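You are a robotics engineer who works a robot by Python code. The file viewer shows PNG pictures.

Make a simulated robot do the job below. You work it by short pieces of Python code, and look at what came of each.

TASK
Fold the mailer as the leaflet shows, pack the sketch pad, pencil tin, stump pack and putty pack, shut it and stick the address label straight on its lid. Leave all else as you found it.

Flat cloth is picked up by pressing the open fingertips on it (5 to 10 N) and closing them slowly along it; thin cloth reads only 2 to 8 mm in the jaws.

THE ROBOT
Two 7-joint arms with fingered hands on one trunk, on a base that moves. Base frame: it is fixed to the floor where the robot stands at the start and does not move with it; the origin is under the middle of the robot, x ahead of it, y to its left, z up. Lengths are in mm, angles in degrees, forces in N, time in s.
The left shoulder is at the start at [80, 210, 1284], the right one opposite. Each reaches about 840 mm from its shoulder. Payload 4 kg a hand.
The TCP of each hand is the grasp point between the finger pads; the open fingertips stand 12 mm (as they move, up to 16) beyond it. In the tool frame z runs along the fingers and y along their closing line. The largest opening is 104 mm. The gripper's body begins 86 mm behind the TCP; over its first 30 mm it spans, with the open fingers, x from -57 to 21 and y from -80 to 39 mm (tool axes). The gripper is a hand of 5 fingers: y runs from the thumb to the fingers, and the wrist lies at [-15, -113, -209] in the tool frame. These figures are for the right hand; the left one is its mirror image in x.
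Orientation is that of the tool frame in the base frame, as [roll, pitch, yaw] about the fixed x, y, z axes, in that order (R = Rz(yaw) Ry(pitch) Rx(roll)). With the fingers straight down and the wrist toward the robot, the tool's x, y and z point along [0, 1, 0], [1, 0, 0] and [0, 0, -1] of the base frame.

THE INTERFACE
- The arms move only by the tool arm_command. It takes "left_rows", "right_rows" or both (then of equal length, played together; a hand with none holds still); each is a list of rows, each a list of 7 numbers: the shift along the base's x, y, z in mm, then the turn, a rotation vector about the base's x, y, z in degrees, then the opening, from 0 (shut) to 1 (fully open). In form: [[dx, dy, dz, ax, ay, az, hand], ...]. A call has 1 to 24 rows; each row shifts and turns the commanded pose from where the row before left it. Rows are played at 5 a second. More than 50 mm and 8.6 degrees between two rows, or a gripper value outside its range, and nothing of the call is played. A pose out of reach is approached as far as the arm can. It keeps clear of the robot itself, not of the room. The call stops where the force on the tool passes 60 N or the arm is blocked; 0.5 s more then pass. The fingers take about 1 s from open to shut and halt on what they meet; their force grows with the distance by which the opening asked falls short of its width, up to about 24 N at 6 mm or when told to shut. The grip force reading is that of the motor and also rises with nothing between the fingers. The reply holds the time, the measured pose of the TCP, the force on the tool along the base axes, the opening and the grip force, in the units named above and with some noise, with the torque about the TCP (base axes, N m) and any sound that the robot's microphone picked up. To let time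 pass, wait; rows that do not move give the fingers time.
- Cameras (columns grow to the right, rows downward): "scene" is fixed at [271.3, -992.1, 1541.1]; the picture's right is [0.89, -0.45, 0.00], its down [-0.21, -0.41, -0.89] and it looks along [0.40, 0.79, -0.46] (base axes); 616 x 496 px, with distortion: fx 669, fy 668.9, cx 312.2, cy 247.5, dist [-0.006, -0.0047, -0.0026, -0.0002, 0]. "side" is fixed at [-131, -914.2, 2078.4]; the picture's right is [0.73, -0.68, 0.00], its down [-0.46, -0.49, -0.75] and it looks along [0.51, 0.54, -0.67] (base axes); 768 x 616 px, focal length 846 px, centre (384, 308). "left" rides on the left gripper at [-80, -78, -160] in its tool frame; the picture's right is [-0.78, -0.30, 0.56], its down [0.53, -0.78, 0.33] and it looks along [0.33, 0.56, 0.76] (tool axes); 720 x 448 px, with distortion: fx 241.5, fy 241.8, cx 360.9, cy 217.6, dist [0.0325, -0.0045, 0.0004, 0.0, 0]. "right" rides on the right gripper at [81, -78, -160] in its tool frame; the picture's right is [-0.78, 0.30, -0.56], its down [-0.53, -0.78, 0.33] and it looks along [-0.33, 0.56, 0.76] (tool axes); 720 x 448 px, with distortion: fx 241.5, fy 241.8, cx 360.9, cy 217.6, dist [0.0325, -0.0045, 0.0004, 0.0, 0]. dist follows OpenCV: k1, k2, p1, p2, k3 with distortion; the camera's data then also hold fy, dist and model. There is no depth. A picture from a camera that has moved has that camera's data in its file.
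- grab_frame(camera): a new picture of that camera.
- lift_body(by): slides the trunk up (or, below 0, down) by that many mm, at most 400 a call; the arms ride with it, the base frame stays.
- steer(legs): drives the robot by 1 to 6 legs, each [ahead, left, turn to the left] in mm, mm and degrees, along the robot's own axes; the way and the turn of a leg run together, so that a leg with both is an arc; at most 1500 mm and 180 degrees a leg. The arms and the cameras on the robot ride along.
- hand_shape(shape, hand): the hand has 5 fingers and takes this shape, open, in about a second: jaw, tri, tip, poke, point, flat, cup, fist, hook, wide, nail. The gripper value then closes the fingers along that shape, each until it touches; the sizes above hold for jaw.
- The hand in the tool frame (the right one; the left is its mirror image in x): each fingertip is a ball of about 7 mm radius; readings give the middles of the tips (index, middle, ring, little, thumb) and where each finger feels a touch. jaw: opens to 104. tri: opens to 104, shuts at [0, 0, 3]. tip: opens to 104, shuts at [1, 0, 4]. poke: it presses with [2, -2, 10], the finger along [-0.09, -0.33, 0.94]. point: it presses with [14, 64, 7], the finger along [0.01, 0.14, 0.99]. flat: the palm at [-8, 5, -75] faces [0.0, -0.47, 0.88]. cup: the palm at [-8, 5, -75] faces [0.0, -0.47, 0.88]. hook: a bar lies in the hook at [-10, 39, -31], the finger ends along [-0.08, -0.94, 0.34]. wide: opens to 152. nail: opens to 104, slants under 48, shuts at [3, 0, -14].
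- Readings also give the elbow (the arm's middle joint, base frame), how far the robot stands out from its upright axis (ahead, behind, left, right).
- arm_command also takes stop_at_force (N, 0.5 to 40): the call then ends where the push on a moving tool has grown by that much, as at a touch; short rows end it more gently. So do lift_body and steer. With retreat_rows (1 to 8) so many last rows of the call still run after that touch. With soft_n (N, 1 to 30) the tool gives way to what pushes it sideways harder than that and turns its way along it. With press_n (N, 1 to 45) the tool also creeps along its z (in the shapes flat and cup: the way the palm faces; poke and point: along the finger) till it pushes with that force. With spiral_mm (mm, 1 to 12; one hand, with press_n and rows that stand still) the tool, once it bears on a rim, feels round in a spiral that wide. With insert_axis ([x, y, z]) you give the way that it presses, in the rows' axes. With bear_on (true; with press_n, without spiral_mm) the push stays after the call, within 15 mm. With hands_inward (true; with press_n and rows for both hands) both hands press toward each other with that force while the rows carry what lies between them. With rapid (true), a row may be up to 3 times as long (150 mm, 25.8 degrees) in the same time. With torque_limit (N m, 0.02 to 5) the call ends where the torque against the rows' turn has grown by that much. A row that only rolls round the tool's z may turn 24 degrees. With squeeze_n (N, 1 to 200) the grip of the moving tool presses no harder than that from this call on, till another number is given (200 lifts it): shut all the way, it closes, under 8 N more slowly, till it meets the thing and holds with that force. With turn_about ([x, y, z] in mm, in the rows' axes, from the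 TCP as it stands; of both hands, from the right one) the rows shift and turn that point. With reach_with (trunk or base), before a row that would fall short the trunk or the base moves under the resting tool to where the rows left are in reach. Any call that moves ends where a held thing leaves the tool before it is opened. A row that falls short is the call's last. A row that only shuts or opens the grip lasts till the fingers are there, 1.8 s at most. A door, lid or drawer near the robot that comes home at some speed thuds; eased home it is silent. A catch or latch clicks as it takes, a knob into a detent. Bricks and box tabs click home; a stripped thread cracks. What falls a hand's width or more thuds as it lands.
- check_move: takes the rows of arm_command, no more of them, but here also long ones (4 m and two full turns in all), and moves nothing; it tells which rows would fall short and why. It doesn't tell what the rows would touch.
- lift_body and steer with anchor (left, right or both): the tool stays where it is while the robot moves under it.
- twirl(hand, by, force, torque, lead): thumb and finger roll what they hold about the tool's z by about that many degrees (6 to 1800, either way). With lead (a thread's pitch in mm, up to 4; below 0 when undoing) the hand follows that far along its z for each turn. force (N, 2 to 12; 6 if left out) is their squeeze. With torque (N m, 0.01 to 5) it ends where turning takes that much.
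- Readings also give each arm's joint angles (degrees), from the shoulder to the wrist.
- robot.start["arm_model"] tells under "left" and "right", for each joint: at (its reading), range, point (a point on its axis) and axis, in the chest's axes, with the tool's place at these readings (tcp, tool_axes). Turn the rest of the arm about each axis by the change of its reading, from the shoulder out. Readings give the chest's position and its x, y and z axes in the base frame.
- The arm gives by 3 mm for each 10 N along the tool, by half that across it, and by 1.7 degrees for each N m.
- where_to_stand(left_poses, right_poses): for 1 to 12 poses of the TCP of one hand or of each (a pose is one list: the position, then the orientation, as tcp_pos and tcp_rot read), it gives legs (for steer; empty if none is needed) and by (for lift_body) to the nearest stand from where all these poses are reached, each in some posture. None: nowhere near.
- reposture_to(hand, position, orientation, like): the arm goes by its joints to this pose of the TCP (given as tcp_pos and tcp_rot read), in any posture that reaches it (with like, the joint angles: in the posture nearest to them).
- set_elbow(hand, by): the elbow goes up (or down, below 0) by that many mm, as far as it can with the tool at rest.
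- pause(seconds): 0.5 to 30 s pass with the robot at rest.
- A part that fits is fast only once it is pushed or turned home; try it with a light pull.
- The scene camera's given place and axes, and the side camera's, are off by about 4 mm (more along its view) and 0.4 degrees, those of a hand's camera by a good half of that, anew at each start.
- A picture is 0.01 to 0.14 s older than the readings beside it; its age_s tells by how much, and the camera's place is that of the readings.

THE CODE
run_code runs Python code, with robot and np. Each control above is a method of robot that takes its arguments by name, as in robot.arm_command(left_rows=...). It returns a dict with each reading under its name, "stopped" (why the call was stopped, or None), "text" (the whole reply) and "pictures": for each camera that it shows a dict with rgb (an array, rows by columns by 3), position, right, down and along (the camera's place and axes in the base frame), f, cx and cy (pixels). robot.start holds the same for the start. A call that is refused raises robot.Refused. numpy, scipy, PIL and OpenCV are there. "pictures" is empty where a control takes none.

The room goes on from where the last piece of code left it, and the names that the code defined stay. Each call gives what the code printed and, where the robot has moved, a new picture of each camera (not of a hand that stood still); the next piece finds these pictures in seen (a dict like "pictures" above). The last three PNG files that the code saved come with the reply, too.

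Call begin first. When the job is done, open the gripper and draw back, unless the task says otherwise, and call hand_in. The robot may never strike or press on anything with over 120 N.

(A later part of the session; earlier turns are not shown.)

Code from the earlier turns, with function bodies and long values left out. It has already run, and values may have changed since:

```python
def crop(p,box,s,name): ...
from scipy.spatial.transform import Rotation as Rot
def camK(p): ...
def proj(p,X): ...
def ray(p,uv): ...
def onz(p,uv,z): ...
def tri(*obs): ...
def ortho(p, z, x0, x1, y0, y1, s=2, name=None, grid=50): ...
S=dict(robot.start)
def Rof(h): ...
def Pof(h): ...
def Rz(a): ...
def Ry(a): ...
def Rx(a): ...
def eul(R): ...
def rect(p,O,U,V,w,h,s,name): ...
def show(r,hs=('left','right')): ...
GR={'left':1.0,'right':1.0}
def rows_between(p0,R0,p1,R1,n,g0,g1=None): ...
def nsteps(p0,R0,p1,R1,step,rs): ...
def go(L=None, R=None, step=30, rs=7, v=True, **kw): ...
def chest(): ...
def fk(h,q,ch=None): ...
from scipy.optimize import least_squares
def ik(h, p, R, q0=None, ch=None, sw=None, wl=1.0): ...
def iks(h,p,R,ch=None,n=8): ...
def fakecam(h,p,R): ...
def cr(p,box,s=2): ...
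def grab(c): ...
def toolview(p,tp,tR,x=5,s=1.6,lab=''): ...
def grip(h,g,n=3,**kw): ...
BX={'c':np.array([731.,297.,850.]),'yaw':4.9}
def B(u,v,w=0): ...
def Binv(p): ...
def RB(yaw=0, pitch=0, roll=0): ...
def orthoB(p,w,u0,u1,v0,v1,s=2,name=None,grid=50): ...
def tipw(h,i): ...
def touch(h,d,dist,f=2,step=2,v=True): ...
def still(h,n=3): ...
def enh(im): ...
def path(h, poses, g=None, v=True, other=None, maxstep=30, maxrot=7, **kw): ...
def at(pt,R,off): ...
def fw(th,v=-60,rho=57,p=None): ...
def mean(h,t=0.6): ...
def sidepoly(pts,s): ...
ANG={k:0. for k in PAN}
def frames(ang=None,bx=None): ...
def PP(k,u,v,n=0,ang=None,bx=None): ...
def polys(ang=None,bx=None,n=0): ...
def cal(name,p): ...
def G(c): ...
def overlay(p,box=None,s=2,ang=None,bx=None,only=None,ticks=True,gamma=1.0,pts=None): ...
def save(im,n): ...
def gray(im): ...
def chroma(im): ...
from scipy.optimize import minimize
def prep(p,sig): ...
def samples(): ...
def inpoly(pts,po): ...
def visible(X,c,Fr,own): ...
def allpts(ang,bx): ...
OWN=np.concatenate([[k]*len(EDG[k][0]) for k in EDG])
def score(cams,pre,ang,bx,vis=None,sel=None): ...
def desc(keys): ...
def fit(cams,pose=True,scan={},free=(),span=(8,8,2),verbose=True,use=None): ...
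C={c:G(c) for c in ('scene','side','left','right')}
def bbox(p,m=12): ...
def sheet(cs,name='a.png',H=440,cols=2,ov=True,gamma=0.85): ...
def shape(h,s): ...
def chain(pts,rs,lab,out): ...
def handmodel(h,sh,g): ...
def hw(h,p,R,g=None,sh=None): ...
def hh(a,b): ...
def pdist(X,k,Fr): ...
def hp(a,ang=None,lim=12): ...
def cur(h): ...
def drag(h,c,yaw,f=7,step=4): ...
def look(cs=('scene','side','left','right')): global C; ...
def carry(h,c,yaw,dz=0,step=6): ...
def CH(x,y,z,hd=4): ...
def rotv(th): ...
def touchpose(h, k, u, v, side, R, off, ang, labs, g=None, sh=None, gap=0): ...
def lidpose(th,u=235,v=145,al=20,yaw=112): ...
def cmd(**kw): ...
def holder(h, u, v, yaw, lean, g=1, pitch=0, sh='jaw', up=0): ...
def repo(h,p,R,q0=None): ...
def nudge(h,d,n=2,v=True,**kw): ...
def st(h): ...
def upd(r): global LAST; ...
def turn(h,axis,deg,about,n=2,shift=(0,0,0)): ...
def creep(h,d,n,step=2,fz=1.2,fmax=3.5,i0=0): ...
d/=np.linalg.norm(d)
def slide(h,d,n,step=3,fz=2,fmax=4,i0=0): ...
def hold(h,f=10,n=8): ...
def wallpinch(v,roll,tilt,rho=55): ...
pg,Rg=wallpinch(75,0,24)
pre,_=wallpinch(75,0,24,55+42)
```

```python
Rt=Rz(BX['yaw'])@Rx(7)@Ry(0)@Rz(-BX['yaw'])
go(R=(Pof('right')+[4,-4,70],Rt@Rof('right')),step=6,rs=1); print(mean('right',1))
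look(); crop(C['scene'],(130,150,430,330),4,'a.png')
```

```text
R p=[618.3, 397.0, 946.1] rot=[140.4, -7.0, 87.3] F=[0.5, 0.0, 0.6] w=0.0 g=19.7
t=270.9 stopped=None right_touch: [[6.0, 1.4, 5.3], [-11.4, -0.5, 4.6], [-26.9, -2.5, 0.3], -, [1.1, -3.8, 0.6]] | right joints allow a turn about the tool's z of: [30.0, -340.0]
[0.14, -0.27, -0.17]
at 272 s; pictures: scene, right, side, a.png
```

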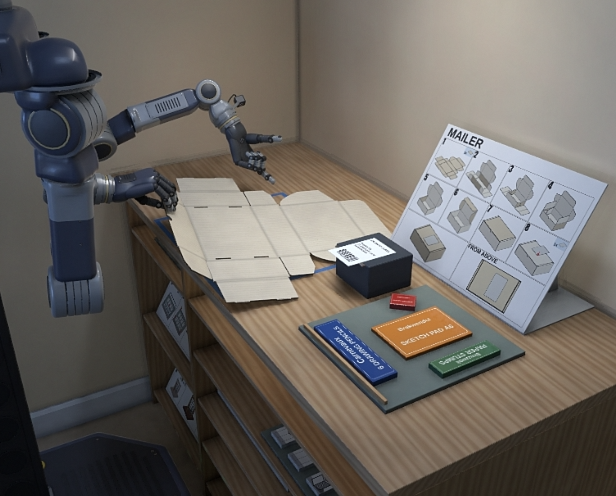

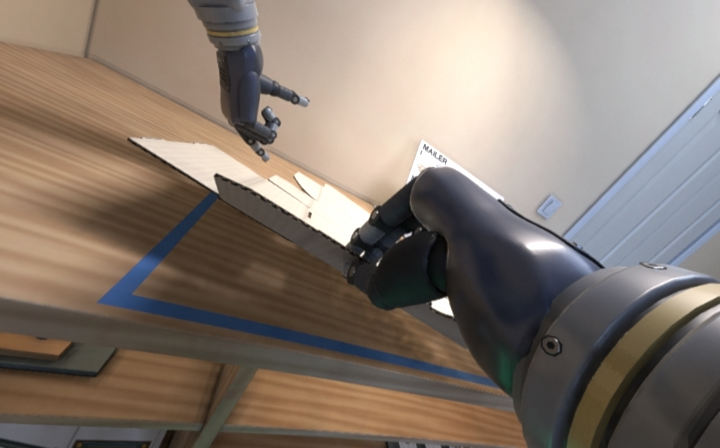

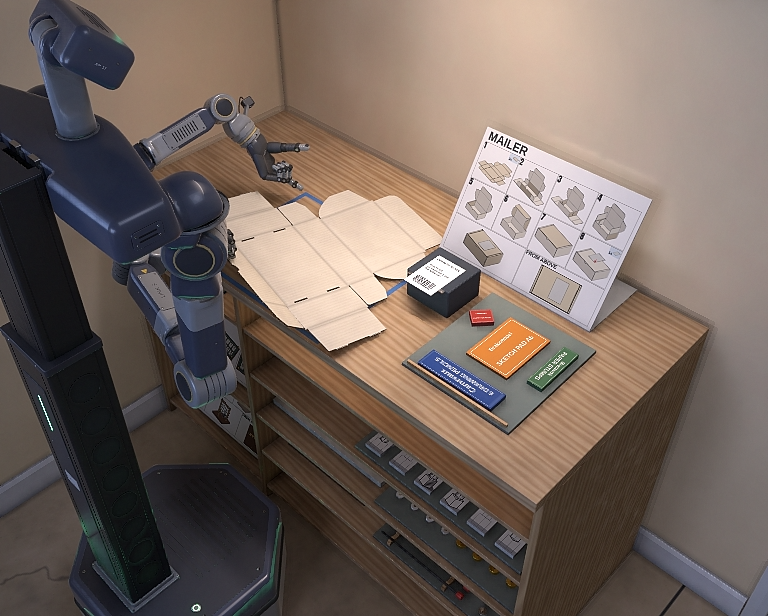

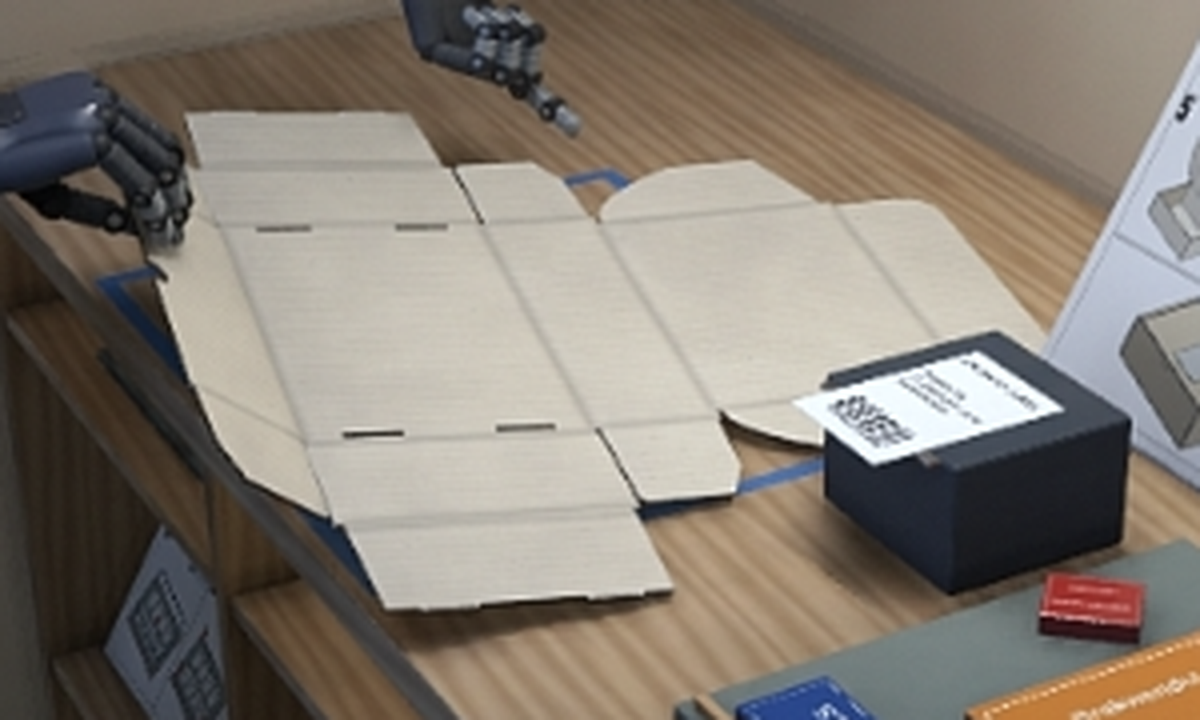

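```python
def fit6(cams,free=(),x0=None,sigs=(3,1.8,1.0)):
    def unpack(x):
        bx=dict(BX); bx['c']=BX['c']+x[:3]; bx['yaw']=BX['yaw']+x[3]/3; bx['tilt']=Rot.from_rotvec(np.radians([x[4]/3,x[5]/3,0])).as_matrix()@BX.get('tilt',np.eye(3))
        return {**ANG,**{k:ANG[k]+x[6+i] for i,k in enumerate(free)}},bx
    for sig in sigs:
        pre=[prep(p,sig) for p in cams]; Fr,X,T=allpts(ANG,BX); vis=[visible(X,p['position'],Fr,OWN) for p in cams]
        s=minimize(lambda x:-score(cams,pre,*unpack(x),vis),np.zeros(6+len(free)),method='Powell',bounds=[(-8,8)]*(6+len(free)),options={'xtol':0.2,'maxfev':900})
        ang,bx=unpack(s.x); ANG.update(ang); BX.update(bx)
    print(BX['c'].round(1),round(BX['yaw'],1),Rot.from_matrix(BX['tilt']).as_rotvec(degrees=True).round(1),{k:round(ANG[k]) for k in free},round(-s.fun))
def fitpts(obs,free=(),six=False):
    # obs: (cam,panel,u,v,px,py)
    def unpack(x):
        bx=dict(BX); bx['c']=BX['c']+[x[0],x[1],x[3] if six else 0]; bx['yaw']=BX['yaw']+x[2]
        if six: bx['tilt']=Rot.from_rotvec(np.radians([x[4],x[5],0])).as_matrix()@BX.get('tilt',np.eye(3))
        return {**ANG,**{k:ANG[k]+x[6+i] for i,k in enumerate(free)}},bx
    def f(x):
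        a,b=unpack(x); return np.r_[np.concatenate([proj(p,PP(k,u,v,0,a,b))[0]-[px,py] for p,k,u,v,px,py in obs]),0.02*x]
    s=least_squares(f,np.zeros(6+len(free))); a,b=unpack(s.x); ANG.update(a); BX.update(b); print(s.fun[:2*len(obs)].round(1))
sc=lambda x,y:(130+x/4-0.4,150+y/4-0.4)
cs,cd=C['scene'],C['side']
fitpts([(cs,'DL',282,174,*sc(752,160)),(cs,'IL',-77,273.5,*sc(186,113)),(cs,'IR',-77,-273.5,*sc(387,608)),(cs,'IR',77,-273.5,*sc(672,591)),(cs,'lid',155,-110,*sc(722,410)),(cs,'lid',310,108,*sc(832,205)),
 (cd,'DL',282,174,349,190),(cd,'IR',-77,-273.5,332,350),(cd,'IR',77,-273.5,386,329),(cd,'lid',155,-110,375,273)],six=True)
fit6(list(C.values()),free=['F','K','lid'],sigs=(1.8,1.0))
for uv in [(178,147),(200,164),(225,174),(282,174)]: print(uv,PP('DL',*uv).round(1))
print('ear',PP('eKL',137,193).round(),'tuck',PP('T',373,-101).round(),PP('DR',282,-174).round())
sheet(C.values(),H=330)
```

```text
[ 1.6  1.3 -1.5 -1.6 -1.1  1.3  3.5 -0.9  0.1 -1.3  0.7  1.6 -0.6  0.4
 -3.6  2.3  2.6 -1.2 -1.7 -1.5]
[729.  310.8 891.5] -6.8 [ 6.2  7.4 -0. ] {'F': 38, 'K': 1, 'lid': 2} 888
(178, 147) [923.2 435.6 889. ]
(200, 164) [947.1 449.7 889.4]
(225, 174) [973.1 456.6 888.9]
(282, 174) [1029.6  449.9  885.2]
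ear [888. 486. 897.] tuck [1085.  168.  850.] [986. 107. 848.]
at 272 s; pictures: a.png
```

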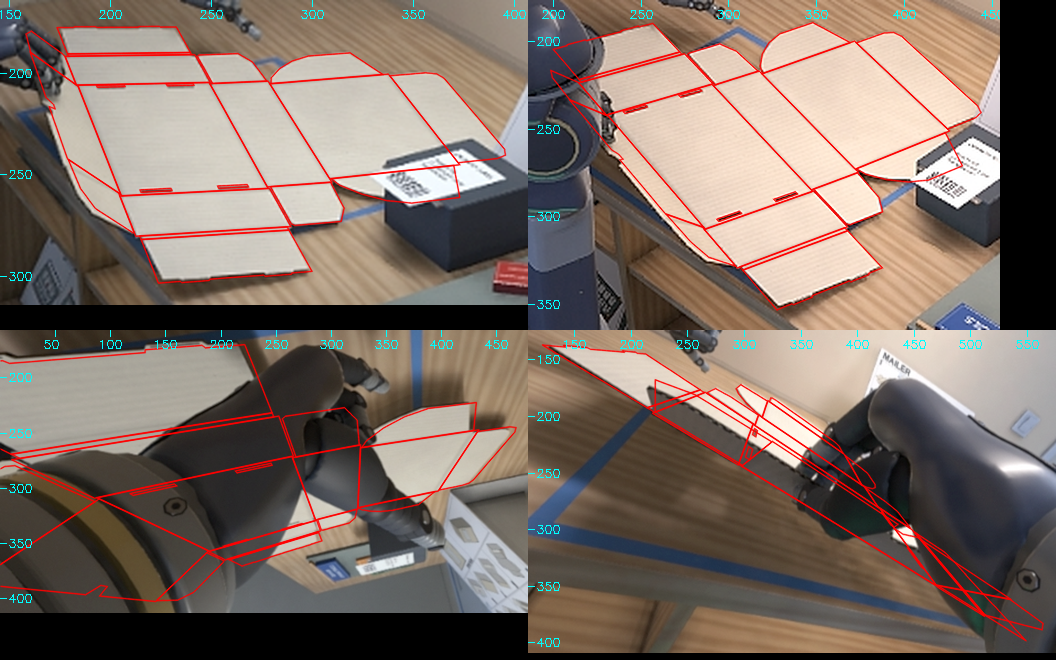

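```python
for u,yw,al in [(235,105,28),(230,115,28),(225,122,30)]:
    R=RB(yw,-(90-al)); p=PP('DL',u,153)
    print(u,yw,al,ik('left',p,R,S['left_joint angles'])); 
    for b in (0,25,45): print('   ',b,hp(hw('left',p-b*np.array([R[0,2],R[1,2],0])/np.hypot(R[0,2],R[1,2]),R,0.25,'tip')))
print(hp(cur('left')),Pof('left'))
```

```text
235 105 28 (array([  6.3,  74. , -91.4,   8.6, 114.9, -72.2,  90.4]), 0.1, 6.6, array([ 654.,  582., 1167.]))
    0 table/index:4 DL/curl:5 DL/thumb:11
    25 table/index:4 DL/thumb:8
    45 table/index:4 DL/thumb:10
230 115 28 (array([ 16.9,  73.9, -94.7,  29.9, 110.1, -63. , 110.6]), 0.0, 27.9, array([ 638.,  633., 1167.]))
    0 table/index:4 DL/curl:5 DL/thumb:11 eKL/curl:12
    25 table/index:4 DL/thumb:8
    45 table/index:4 DL/thumb:10
225 122 30 (array([ 20.4,  74.2, -95.8,  39.3, 103.5, -59.6, 125.2]), 0.0, 37.3, array([ 631.,  649., 1169.]))
    0 eKL/curl:0 eKL/palm:4 DL/curl:5 table/index:5 DL/thumb:10
    25 eKL/curl:3 table/index:5 DL/thumb:7
    45 eKL/curl:1 table/index:5 DL/thumb:11
 [930.2 506.1 963.9]
at 272 s; pictures: none, as the robot has not moved
```

```python
R=RB(114,-62); p=PP('DL',231,153)+[0,0,1]; dh=np.array([R[0,2],R[1,2],0]); dh/=np.linalg.norm(dh)
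grip('left',0.2,4)
go(L=(p-55*dh+[0,0,45],R),v=False); go(L=(p-50*dh,R),step=12); 
go(L=(p,R),step=7); print(S['left_joint angles'])
crop(grab('left'),(250,150,500,340),4,'a.png')
r=grip('left',0,6,squeeze_n=12); st('left'); st('right')
```

```text
L p=[962.1, 484.4, 886.6] rot=[-118.1, -0.3, -162.7] F=[-0.3, 0.2, -0.2] w=20.6 g=0.1
t=279.4 stopped=None right_touch: [[6.1, 0.4, 4.5], [-9.8, 0.2, 4.4], [-29.1, -1.7, 0.1], -, [1.1, -3.3, 0.4]] | left joints allow a turn about the tool's z of: [80.0, -10.0]
L p=[976.4, 433.7, 887.9] rot=[-117.8, -0.1, -162.7] F=[0.4, 0.1, -0.5] w=20.6 g=0.2
t=281.5 stopped=None right_touch: [[6.5, 0.0, 4.7], [-10.2, 0.4, 3.4], [-28.8, -1.2, -0.1], -, [0.5, -2.8, 1.3]] | left joints allow a turn about the tool's z of: [80.0, -10.0]
[12.6, 64.8, -51.9, 27.1, 69.9, -73.8, 108.1]
left [976.  433.6 887.9] [-117.6, -0.2, -162.7] F [-0.96, -0.39, 0.1] touch [[-4.5, 3.4, 2.6], None, None, None, [-1.7, -1.1, 4.1]] tips [-4.1, 7.0, 3.5] [-1.2, -6.1, 1.3] q [12.7, 64.7, -51.9, 27.2, 70.0, -73.9, 108.1]
right [618.7 397.  946.4] [140.4, -7.1, 87.3] F [0.89, 0.18, -0.48] touch [[7.7, 1.4, 4.9], [-9.9, 0.3, 3.7], [-28.1, -1.4, -0.3], None, [1.5, -3.9, 1.9]] tips [6.4, 4.7, 3.7] [1.7, -6.8, 1.4] q [37.3, -6.5, -119.7, 98.9, -81.8, -88.2, 84.5]
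at 284 s; pictures: scene, left, side, a.png
```

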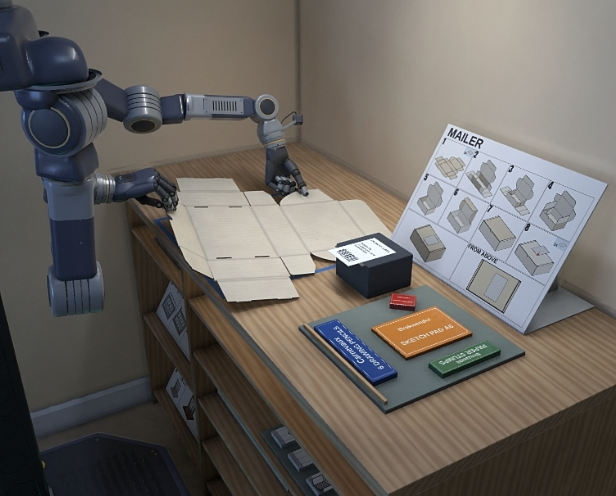

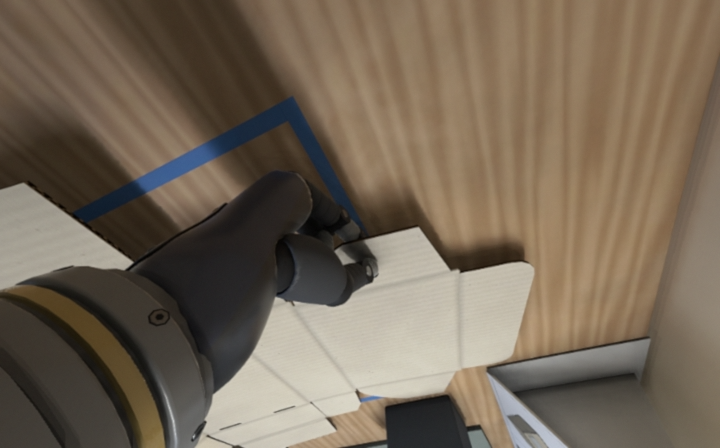

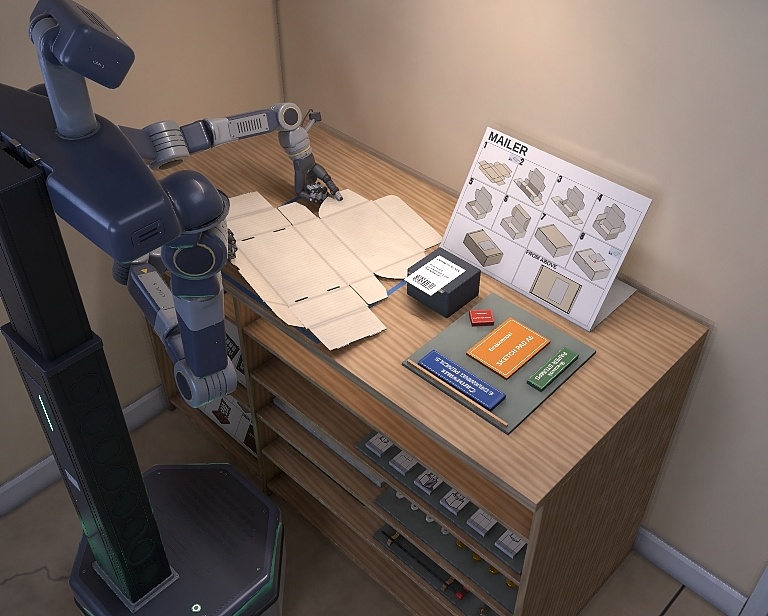

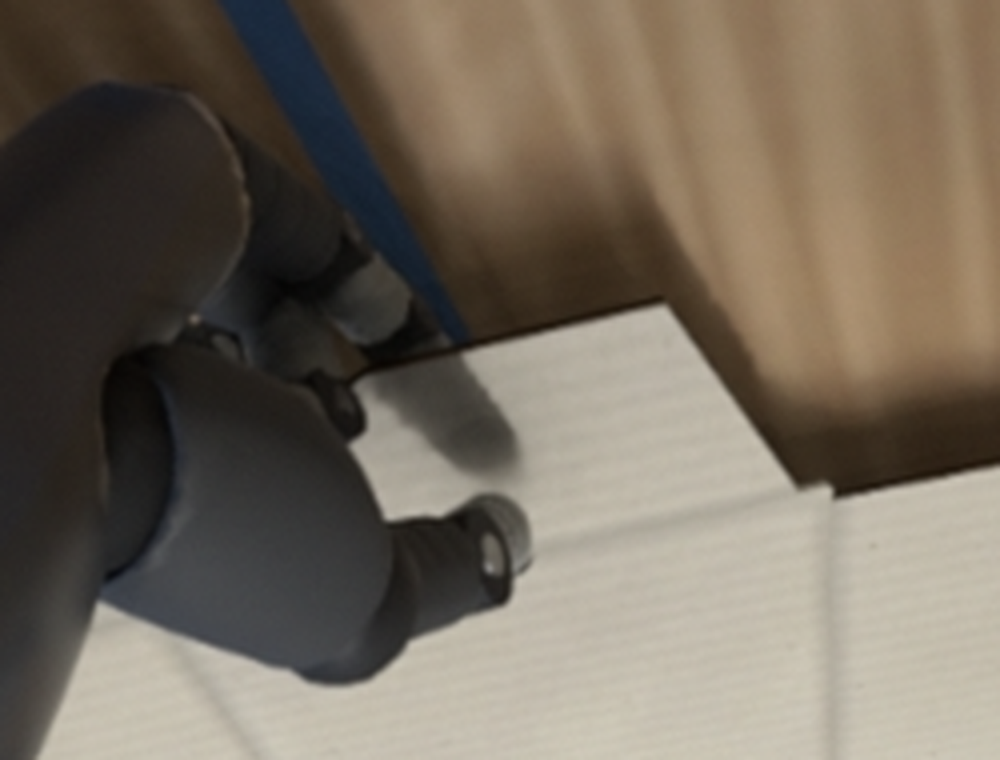

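```python
def local(k,p): R,t=frames()[k]; return R.T@(np.array(p)-t)
lr=local('F',Pof('right')); ll=local('DL',Pof('left')); print(lr.round(1),ll.round(1))
y0=BX['yaw']; BX.pop('tilt'); BX['c']=np.array([736.,330,850]); BX['yaw']=3; ANG.update(F=29,K=14,lid=0)
pr,Rr=wallpinch(lr[1],0,16,rho=-79.5-lr[0]); pl=PP('DL',ll[0],ll[1]); Rl=Rz(3-y0)@Rof('left')
print(pr,pl,np.linalg.norm(pr-pl),np.linalg.norm(Pof('left')-Pof('right')),ik('left',pl,Rl)[1:3],ik('right',pr,Rr)[1:3])
go(L=(pl+[0,0,3],Rl),R=(pr+[0,0,45],Rz(3-y0)@Rof('right')),step=5,rs=1.5)
go(L=(pl,Rl),R=(pr+[0,0,1],Rr),step=5,rs=1.5)
fit(look(),free=['F','K','lid','DL'],span=(12,12,3)); sheet(C.values(),H=330)
```

```text
[-133.9   77.1   -4.9] [230.6 151.6   1.8]
[605.05042812 400.30699933 877.37985933] [953.91858399 493.1803309  887.56647801] 361.16230852616604 363.9025968580054 (0.0, 39.0) (0.0, 23.9)
L p=[954.4, 493.8, 889.6] rot=[-118.1, 0.0, -153.0] F=[-1.6, -0.1, 0.3] w=1.9 g=12.8
R p=[606.3, 401.7, 923.2] rot=[140.5, -7.0, 97.2] F=[1.1, -0.6, -0.4] w=1.1 g=19.6
t=286.9 stopped=None left_touch: [[-3.8, 2.8, 2.7], -, -, -, [-3.5, -0.7, 4.1]] | right_touch: [[4.2, 0.3, 5.7], [-11.0, 0.2, 4.1], [-27.9, -0.7, 0.4], -, [0.7, -4.5, 0.0]] | left joints allow a turn about the tool's z of: [80.0, -30.0] | right joints allow a turn about the tool's z of: [50.0, -140.0]
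L p=[954.6, 493.4, 889.1] rot=[-117.1, 0.0, -152.9] F=[3.0, 1.5, -1.2] w=1.4 g=11.8
R p=[603.1, 400.3, 879.4] rot=[134.9, 0.1, 92.8] F=[-2.0, -0.8, 2.3] w=1.1 g=19.7
t=289.1 stopped=None left_touch: [[-0.3, 2.3, 2.0], -, -, -, [-3.5, -1.1, 3.5]] | right_touch: [[3.7, -0.4, 4.8], [-11.6, 0.0, 5.2], [-27.0, -0.3, 0.7], -, [-0.9, -4.9, -0.8]] | left joints allow a turn about the tool's z of: [80.0, -30.0] | right joints allow a turn about the tool's z of: [40.0, -330.0]
box [741.5 338.5 850. ] 3.5 {'F': 29, 'K': 10, 'lid': -4, 'DL': 10} score 654
at 289 s; pictures: scene, right, left, side, a.png
```

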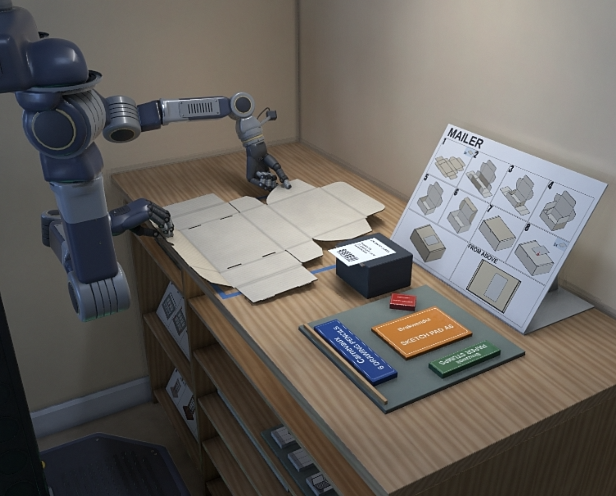

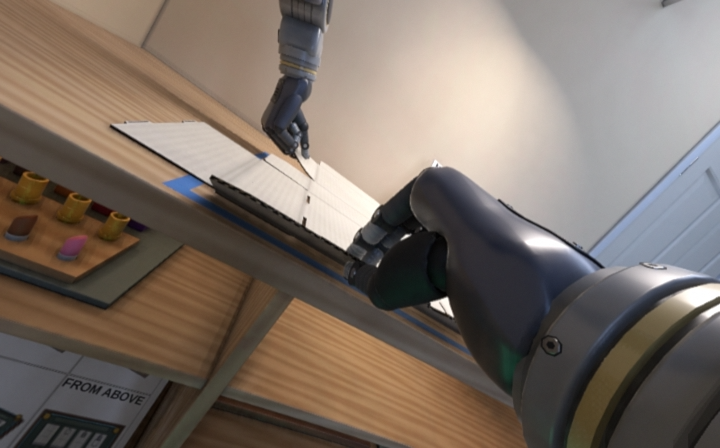

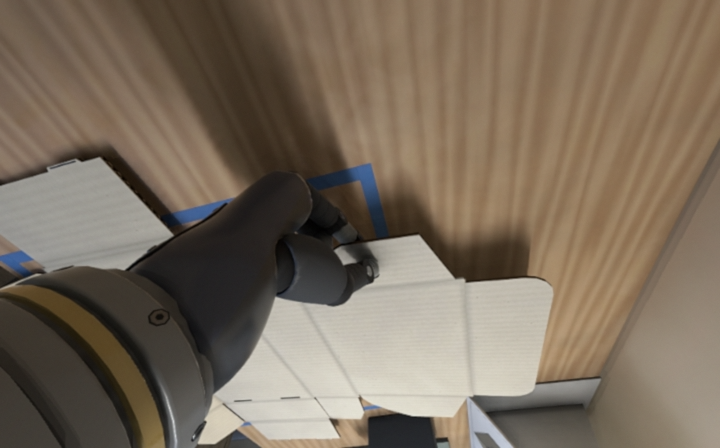

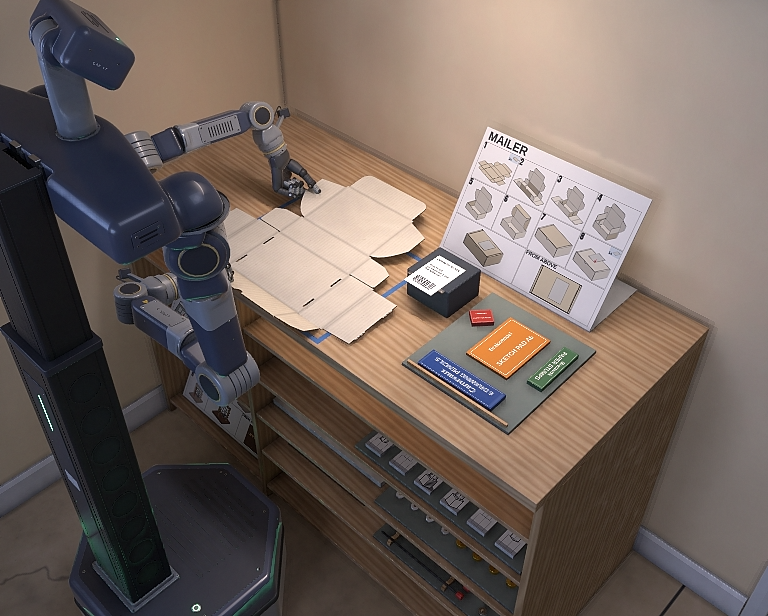

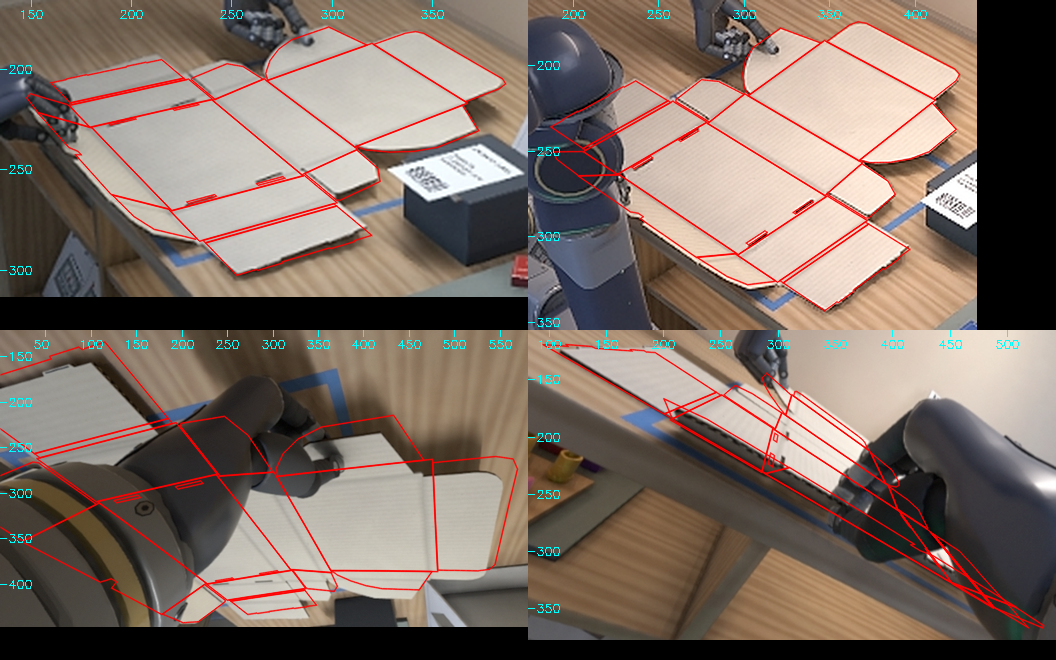

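```python
BX['c']=np.array([734.,329,850]); BX['yaw']=3; ANG.update(F=27,K=10,lid=-2,DL=5)
grip('right',0.2,4,squeeze_n=200)
go(R=(Pof('right')+[-32,0,22],None),step=10,v=False); go(R=(Pof('right')+[10,-20,70],None),v=False)
go(R=([650,330,1000],RB(25,20),1),v=False)
pH,RH=holder('right',-25,15,75,20,pitch=1)
go(R=(pH+[0,0,70],RH),v=False); print(S['right_joint angles'],hh(cur('left'),cur('right')))
go(R=(pH+[0,0,22],RH),v=False)
go(R=(pH+[0,0,2],RH),step=4,v=False)
hold('right',11,12); st('left')
fit(look(),free=['F','K','lid','DL'],span=(8,8,2)); sheet(C.values(),H=330)
```

```text
[34.5, 58.8, -97.8, 113.4, 36.6, -58.6, 2.5] (174.1, 'palm', 'little')
right [708.  346.1 862.5] [177.9, 20.1, 167.1] F [0.18, -0.56, 9.34] touch [[9.8, 57.7, 9.2], None, None, None, [2.8, -66.7, 6.9]] tips [6.3, 53.0, 4.9] [0.0, -59.9, 1.2] q [38.0, 50.6, -107.1, 105.5, 26.2, -48.4, 1.9]
left [954.2 491.7 888.7] [-117.2, -0.1, -153.2] F [-0.87, -0.02, -1.97] touch [[-1.3, 3.1, 2.0], None, None, None, [-2.3, -0.4, 4.8]] tips [-1.8, 6.9, 3.9] [0.1, -5.9, 2.8] q [26.9, 57.9, -55.1, 45.8, 66.2, -75.0, 120.0]
box [734. 330. 850.] 3.0 {'F': 26, 'K': 12, 'lid': -2, 'DL': 12} score 704
at 303 s; pictures: scene, right, side, a.png
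```

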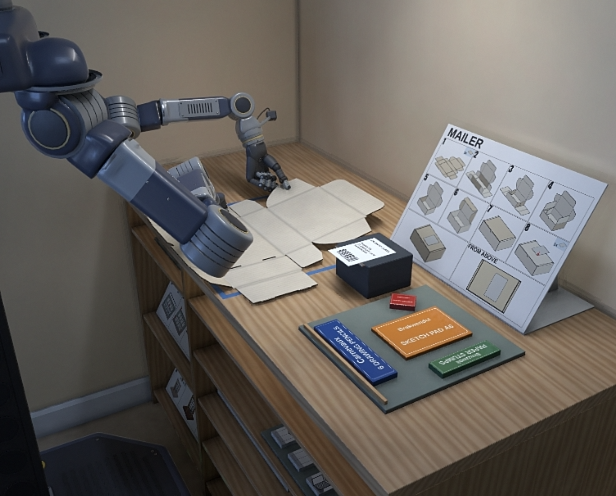

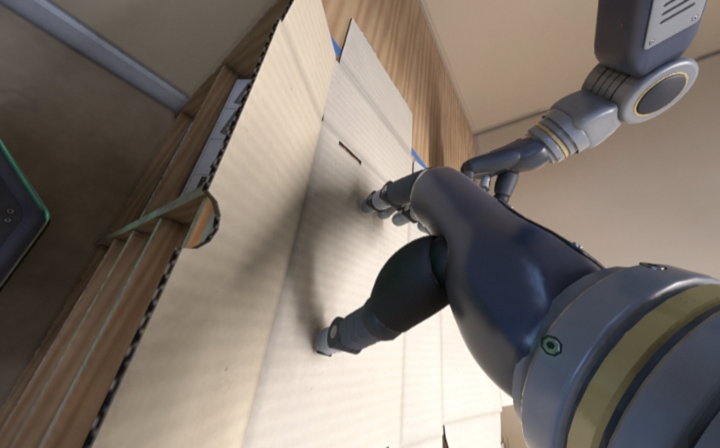

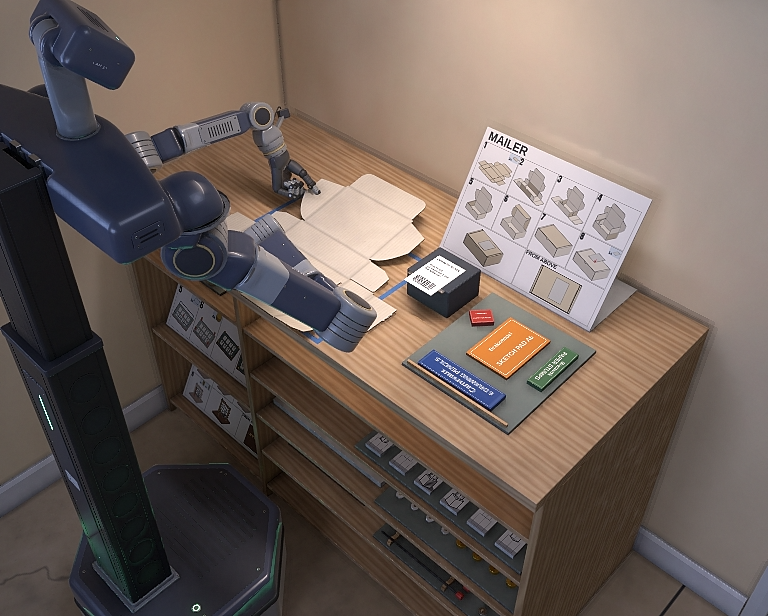

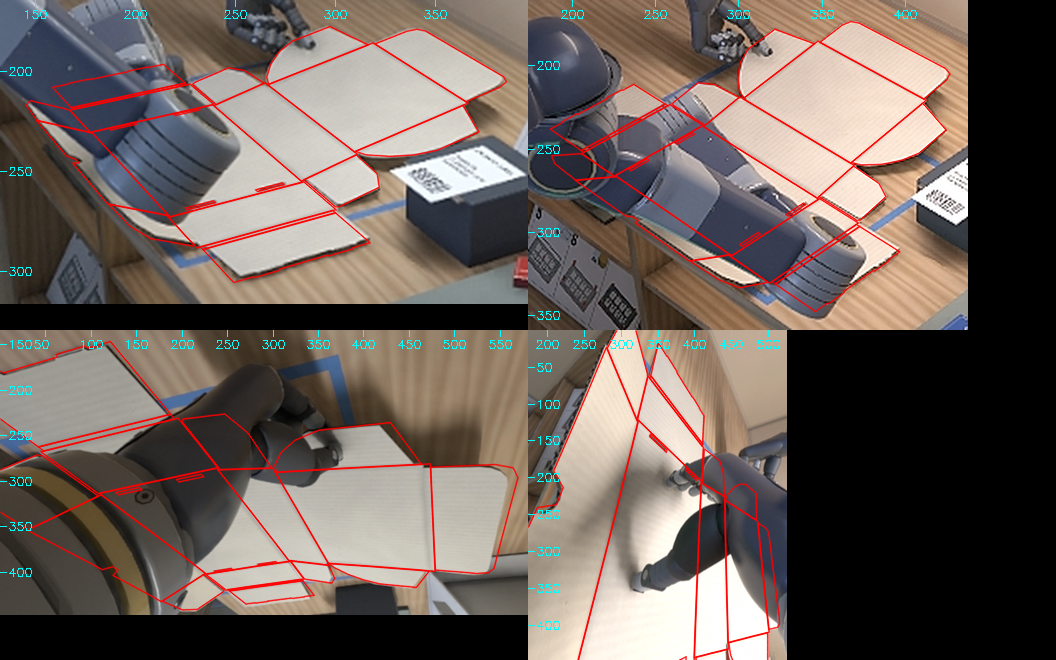

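```python
ll=local('DL',Pof('left')); R0=Rof('left'); K0=ANG['K']; print(ll)
def lp(th,dl=15,ld=4): return (PP('DL',*ll,ang={**ANG,'K':th,'DL':dl,'lid':ld}),rotv((th-K0)*0.95)@R0)
for a,b in [(13,28),(28,45),(45,60)]:
    r=path('left',[lp(t,dl=np.interp(t,[12,28],[12,18]),ld=np.interp(t,[12,28],[-2,4])) for t in np.linspace(a,b,8)],v=False,maxstep=8)
    print(b,mean('left',0.8),S['right_mean force'],S['left_joint angles'],LAST.get('left_touch'))
ANG.update(K=60,DL=18,lid=4)
fit(look(),scan={'K':(40,70),'lid':(-10,25),'DL':(0,50)},span=(8,8,2)); sheet(C.values(),H=330)
```

```text
[232.61213567 151.03323247   1.33169687]
28 [1.28, 0.33, -2.18] [0.52, 0.58, 11.01] [39.7, 48.2, -57.0, 72.6, 56.6, -70.5, 124.5] [[0.3, 2.4, 3.3], None, None, None, [-1.1, -0.7, 3.5]]
45 [1.16, 1.64, -1.43] [0.01, 0.34, 11.07] [51.6, 36.7, -61.2, 90.7, 47.3, -62.3, 120.7] [[-0.4, 3.5, 3.3], None, None, None, [-2.1, -0.9, 3.5]]
60 [1.47, 0.73, -2.36] [0.09, 0.77, 11.18] [65.7, 21.4, -66.6, 101.5, 43.3, -53.4, 106.3] [[-0.2, 2.6, 3.5], None, None, None, [-2.8, -2.0, 2.6]]
box [734.  329.5 850. ] 3.33 {'F': 26, 'K': 58, 'lid': 6, 'DL': 21} score 635
at 315 s; pictures: scene, left, side, a.png
```

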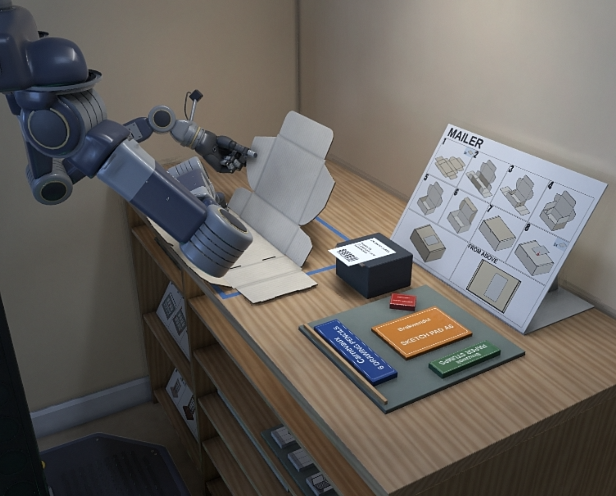

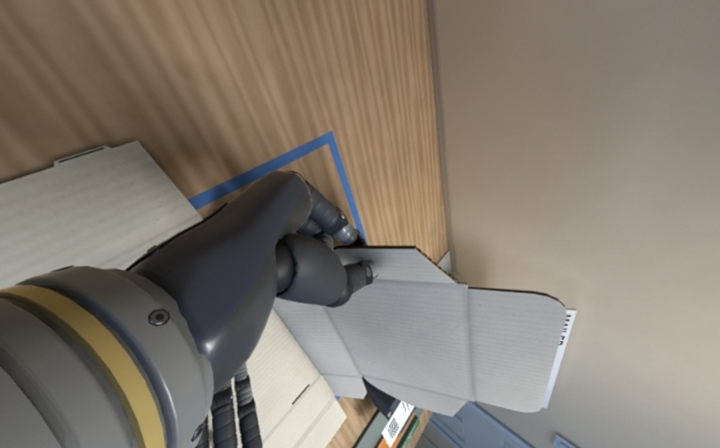

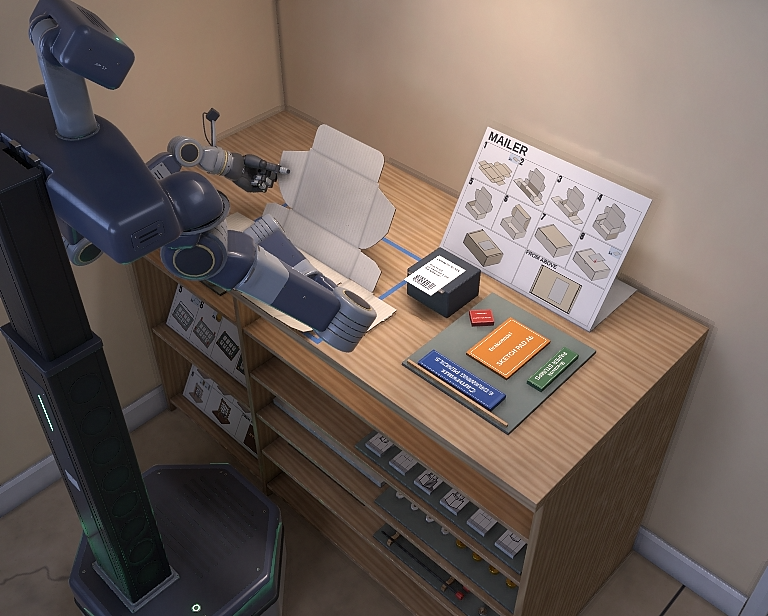

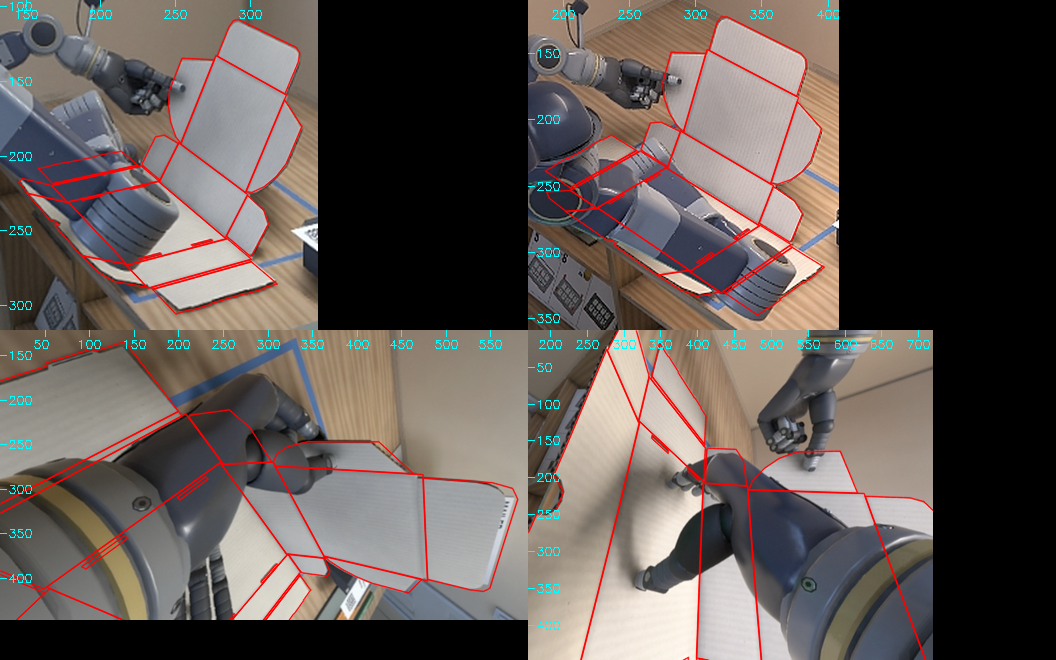

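```python
ll=local('DL',Pof('left')); R1=Rof('left'); K1=ANG['K']; A1=dict(ANG); print(ll)
def lp(th,spin):
    A={**A1,'K':th}; n=frames(A)['DL'][0][:,2]
    return (PP('DL',*ll,ang=A),Rot.from_rotvec(n*np.radians(spin)).as_matrix()@rotv((th-K1)*0.85)@R1)
for sp in (0,-0.6,-1.0):
    q=S['left_joint angles']; print('spin',sp)
    for th in (75,95,110,118):
        p,R=lp(th,sp*(th-K1)); o=ik('left',p,R,q); q=o[0]; a=hw('left',p,R)
        print(th,R[:,2].round(2),o,hp(a,{'K':th},6),hh(a,cur('right')),'|',hp(cur('right'),{'K':th},25) if sp==0 else '')
```

```text
[232.85197504 149.2908556    2.22501997]
spin 0
75 [ 0.62 -0.78  0.08] (array([-76.8, -24. ,  72.1, 107.7,  51. , -30.3,  95.2]), 0.0, 30.2, array([318., 632., 978.])) DL/index:-3 DL/thumb:-3 DL/curl:4 (98.1, 'curl', 'little') | base/thumb:0 base/index:1 table/thumb:2 base/middle:6 base/ring:16
95 [ 0.57 -0.78  0.24] (array([-64.4, -36.7,  46.4, 105.3,   0. ,   9.6, 142.7]), 0.0, 29.3, array([ 268.,  675., 1017.])) DL/index:-3 DL/thumb:-3 DL/curl:4 (79.8, 'curl', 'ring') | base/thumb:0 base/index:1 table/thumb:2 base/middle:6 base/ring:16
110 [ 0.5  -0.79  0.35] (array([-47.2, -32.2,  34.2,  96.5,  -5.7,  32.1, 134.9]), 0.0, 33.8, array([ 240.,  628., 1004.])) DL/index:-4 DL/thumb:-3 DL/curl:4 (70.7, 'curl', 'middle') | base/thumb:0 base/index:1 table/thumb:2 base/middle:6 base/ring:16
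118 [ 0.46 -0.79  0.41] (array([-47.8, -31.6,  32.1,  89.6,   0.2,  44.2, 125.6]), 0.0, 34.4, array([ 243.,  629., 1002.])) table/wrist:-13 DL/index:-4 DL/thumb:-3 DL/curl:5 (67.6, 'curl', 'middle') | base/thumb:0 base/index:1 T/wrist:2 table/thumb:2 base/middle:6 lid/little:9 lid/palm:10 lid/wrist:12 base/ring:16
spin -0.6
75 [ 0.6  -0.8  -0.09] (array([-83.4, -18.6,  83.5, 111. ,  41. , -45.7,  94. ]), 0.0, 23.6, array([336., 608., 966.])) DL/index:-3 DL/thumb:-3 DL/curl:4 (105.5, 'curl', 'little') | 
95 [ 0.63 -0.77 -0.12] (array([-53.3, -29.6,  45.7, 118.5,  27.1, -23.4,  94. ]), 0.0, 28.5, array([259., 629., 995.])) DL/index:-3 DL/thumb:-3 DL/curl:5 (95.6, 'curl', 'ring') | 
110 [ 0.7  -0.71 -0.12] (array([-36.7, -36.1,  23.9, 118. , -37.3,  -6.1, 142.1]), 0.0, 29.0, array([ 208.,  615., 1018.])) DL/index:-4 DL/thumb:-3 DL/curl:6 (83.1, 'thumb', 'ring') | 
118 [ 0.74 -0.66 -0.11] (array([-34. , -39.2,  16.3, 114.9,  65.1,  13.9,  33. ]), 0.0, 26.8, array([ 194.,  616., 1029.])) DL/index:-4 DL/thumb:-3 DL/curl:6 (75.3, 'thumb', 'middle') | 
spin -1.0
75 [ 0.57 -0.79 -0.2 ] (array([ 82.1,  10.3, -76.9, 112.6,  34.3, -58.4,  86.8]), 0.0, 24.9, array([356., 565., 953.])) DL/index:-3 DL/thumb:-3 DL/curl:4 (110.4, 'curl', 'ring') | 
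95 [ 0.64 -0.68 -0.36] (array([-61.8, -26.4,  50.8, 124.6,   6.7, -42.7, 102.9]), 0.0, 22.4, array([284., 630., 986.])) DL/index:-3 DL/thumb:-3 DL/curl:5 (98.8, 'thumb', 'little') | 
110 [ 0.75 -0.52 -0.42] (array([-44.7, -32.6,  20.2, 126.6, -39.9, -38.3, 127.3]), 0.0, 20.4, array([ 235.,  628., 1007.])) DL/index:-4 DL/thumb:-3 DL/curl:4 (82.4, 'thumb', 'ring') | 
118 [ 0.81 -0.41 -0.41] (array([-37.7, -34.5,   6.1, 123.4, -67.3, -42.1, 143.1]), 0.0, 23.6, array([ 217.,  620., 1013.])) DL/index:-4 DL/thumb:-3 DL/curl:2 (74.9, 'thumb', 'middle') |
at 315 s; pictures: none, as the robot has not moved
```

```python
for a,b in [(59,76),(76,92),(92,108)]:
    r=path('left',[lp(t,-0.8*(t-K1)) for t in np.linspace(a,b,8)],v=False,maxstep=8)
    print(b,mean('left',0.8),S['right_mean force'],S['left_joint angles'],LAST.get('left_touch'))
    if r['stopped']: break
ANG.update(K=b)
fit(look(),scan={'K':(b-15,b+8),'lid':(-10,25),'DL':(0,50)},span=(8,8,2)); sheet(C.values(),H=330)
```

```text
76 [2.1, 0.67, -0.34] [0.02, 0.23, 11.33] [86.1, 3.8, -75.9, 112.5, 36.8, -58.2, 79.1] [[-0.1, 3.1, 3.4], None, None, None, [-3.0, -2.3, 2.4]]
92 [1.05, 1.07, 4.06] [-1.17, 0.51, 11.96] [77.9, -24.5, -52.0, 120.8, 34.0, -59.9, 39.8] [[0.5, 1.4, 3.0], None, None, None, [-2.9, -2.4, 3.7]]
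108 [-1.06, -0.04, 6.45] [-0.71, 0.93, 11.16] [72.3, -44.3, -35.3, 123.3, 50.2, -49.8, 0.4] [[0.1, 1.8, 2.3], None, None, None, [-3.9, -3.2, 3.4]]
box [741.  332.5 850. ] 4.33 {'F': 26, 'K': 110, 'lid': 2, 'DL': 26} score 496
at 327 s; pictures: scene, left, side, a.png
```

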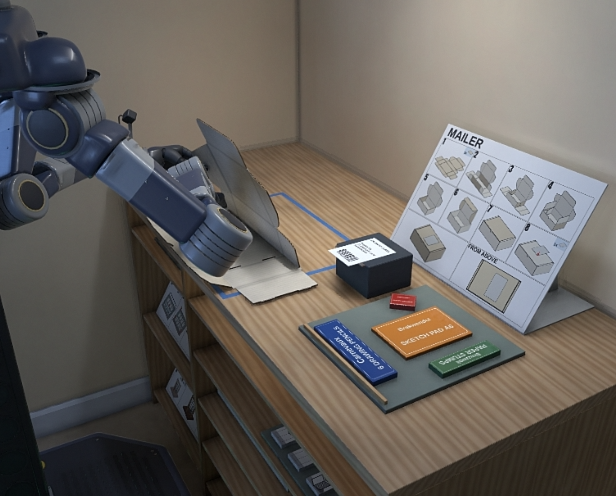

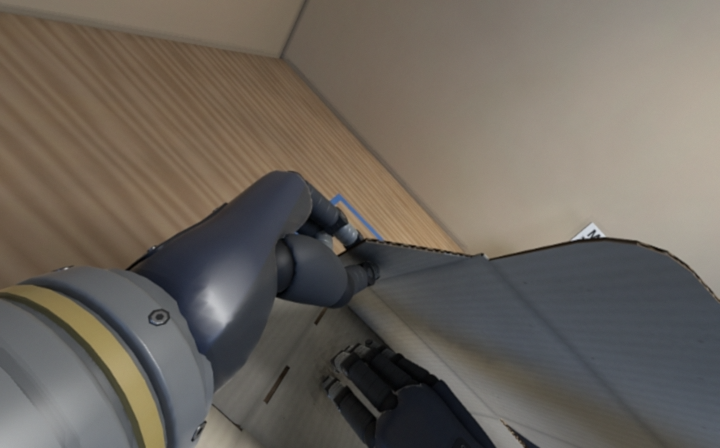

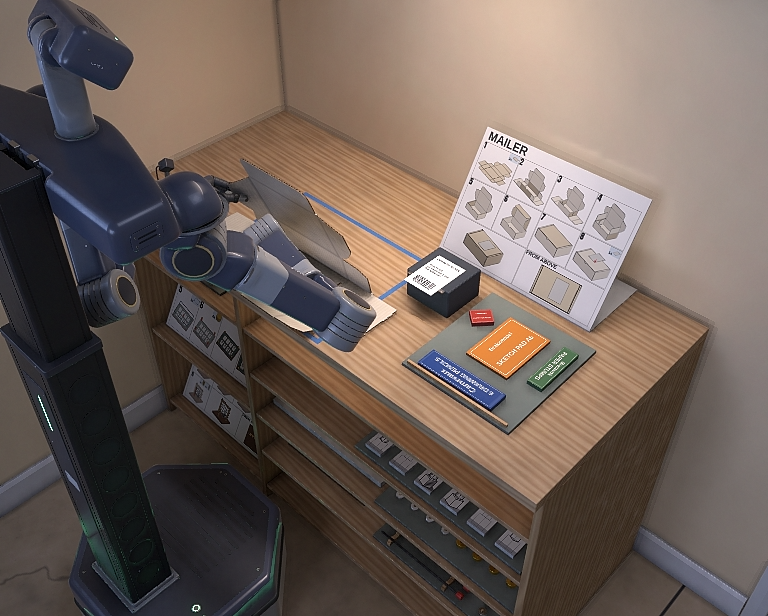

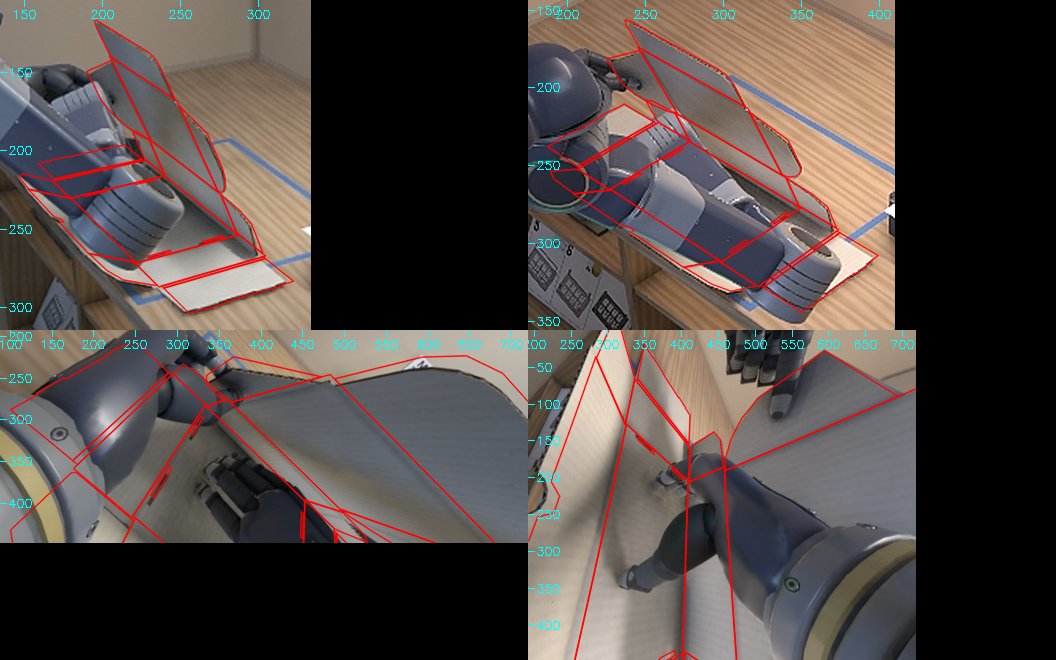

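```python
BX['c']=np.array([734,329.5,850]); BX['yaw']=3.3
grip('left',0.2,4,squeeze_n=200); st('left')
r=path('left',[(*lp(t,-0.8*(t-K1)),0.45) for t in np.linspace(106,90,6)],v=False,maxstep=8); print(mean('left'),LAST.get('left_touch'))
ANG.update(K=90,lid=2,DL=10)
fit(look(),scan={'K':(75,100),'lid':(-10,15),'DL':(-5,30)},span=(8,8,2)); sheet(C.values(),H=330)
```

```text
left [735.8 475.7 991.5] [-164.9, 73.6, 153.8] F [0.91, 0.31, 0.07] touch [[2.9, 13.1, 2.4], None, None, None, None] tips [-0.2, 17.7, 3.7] [-0.1, -18.5, 2.2] q [72.3, -44.4, -35.5, 123.8, 49.6, -49.9, 1.1]
[0.38, 0.43, 0.02] None
box [735.5 328.5 850. ] 3.63 {'F': 26, 'K': 86, 'lid': -1, 'DL': 21} score 632
at 337 s; pictures: scene, left, side, a.png
```

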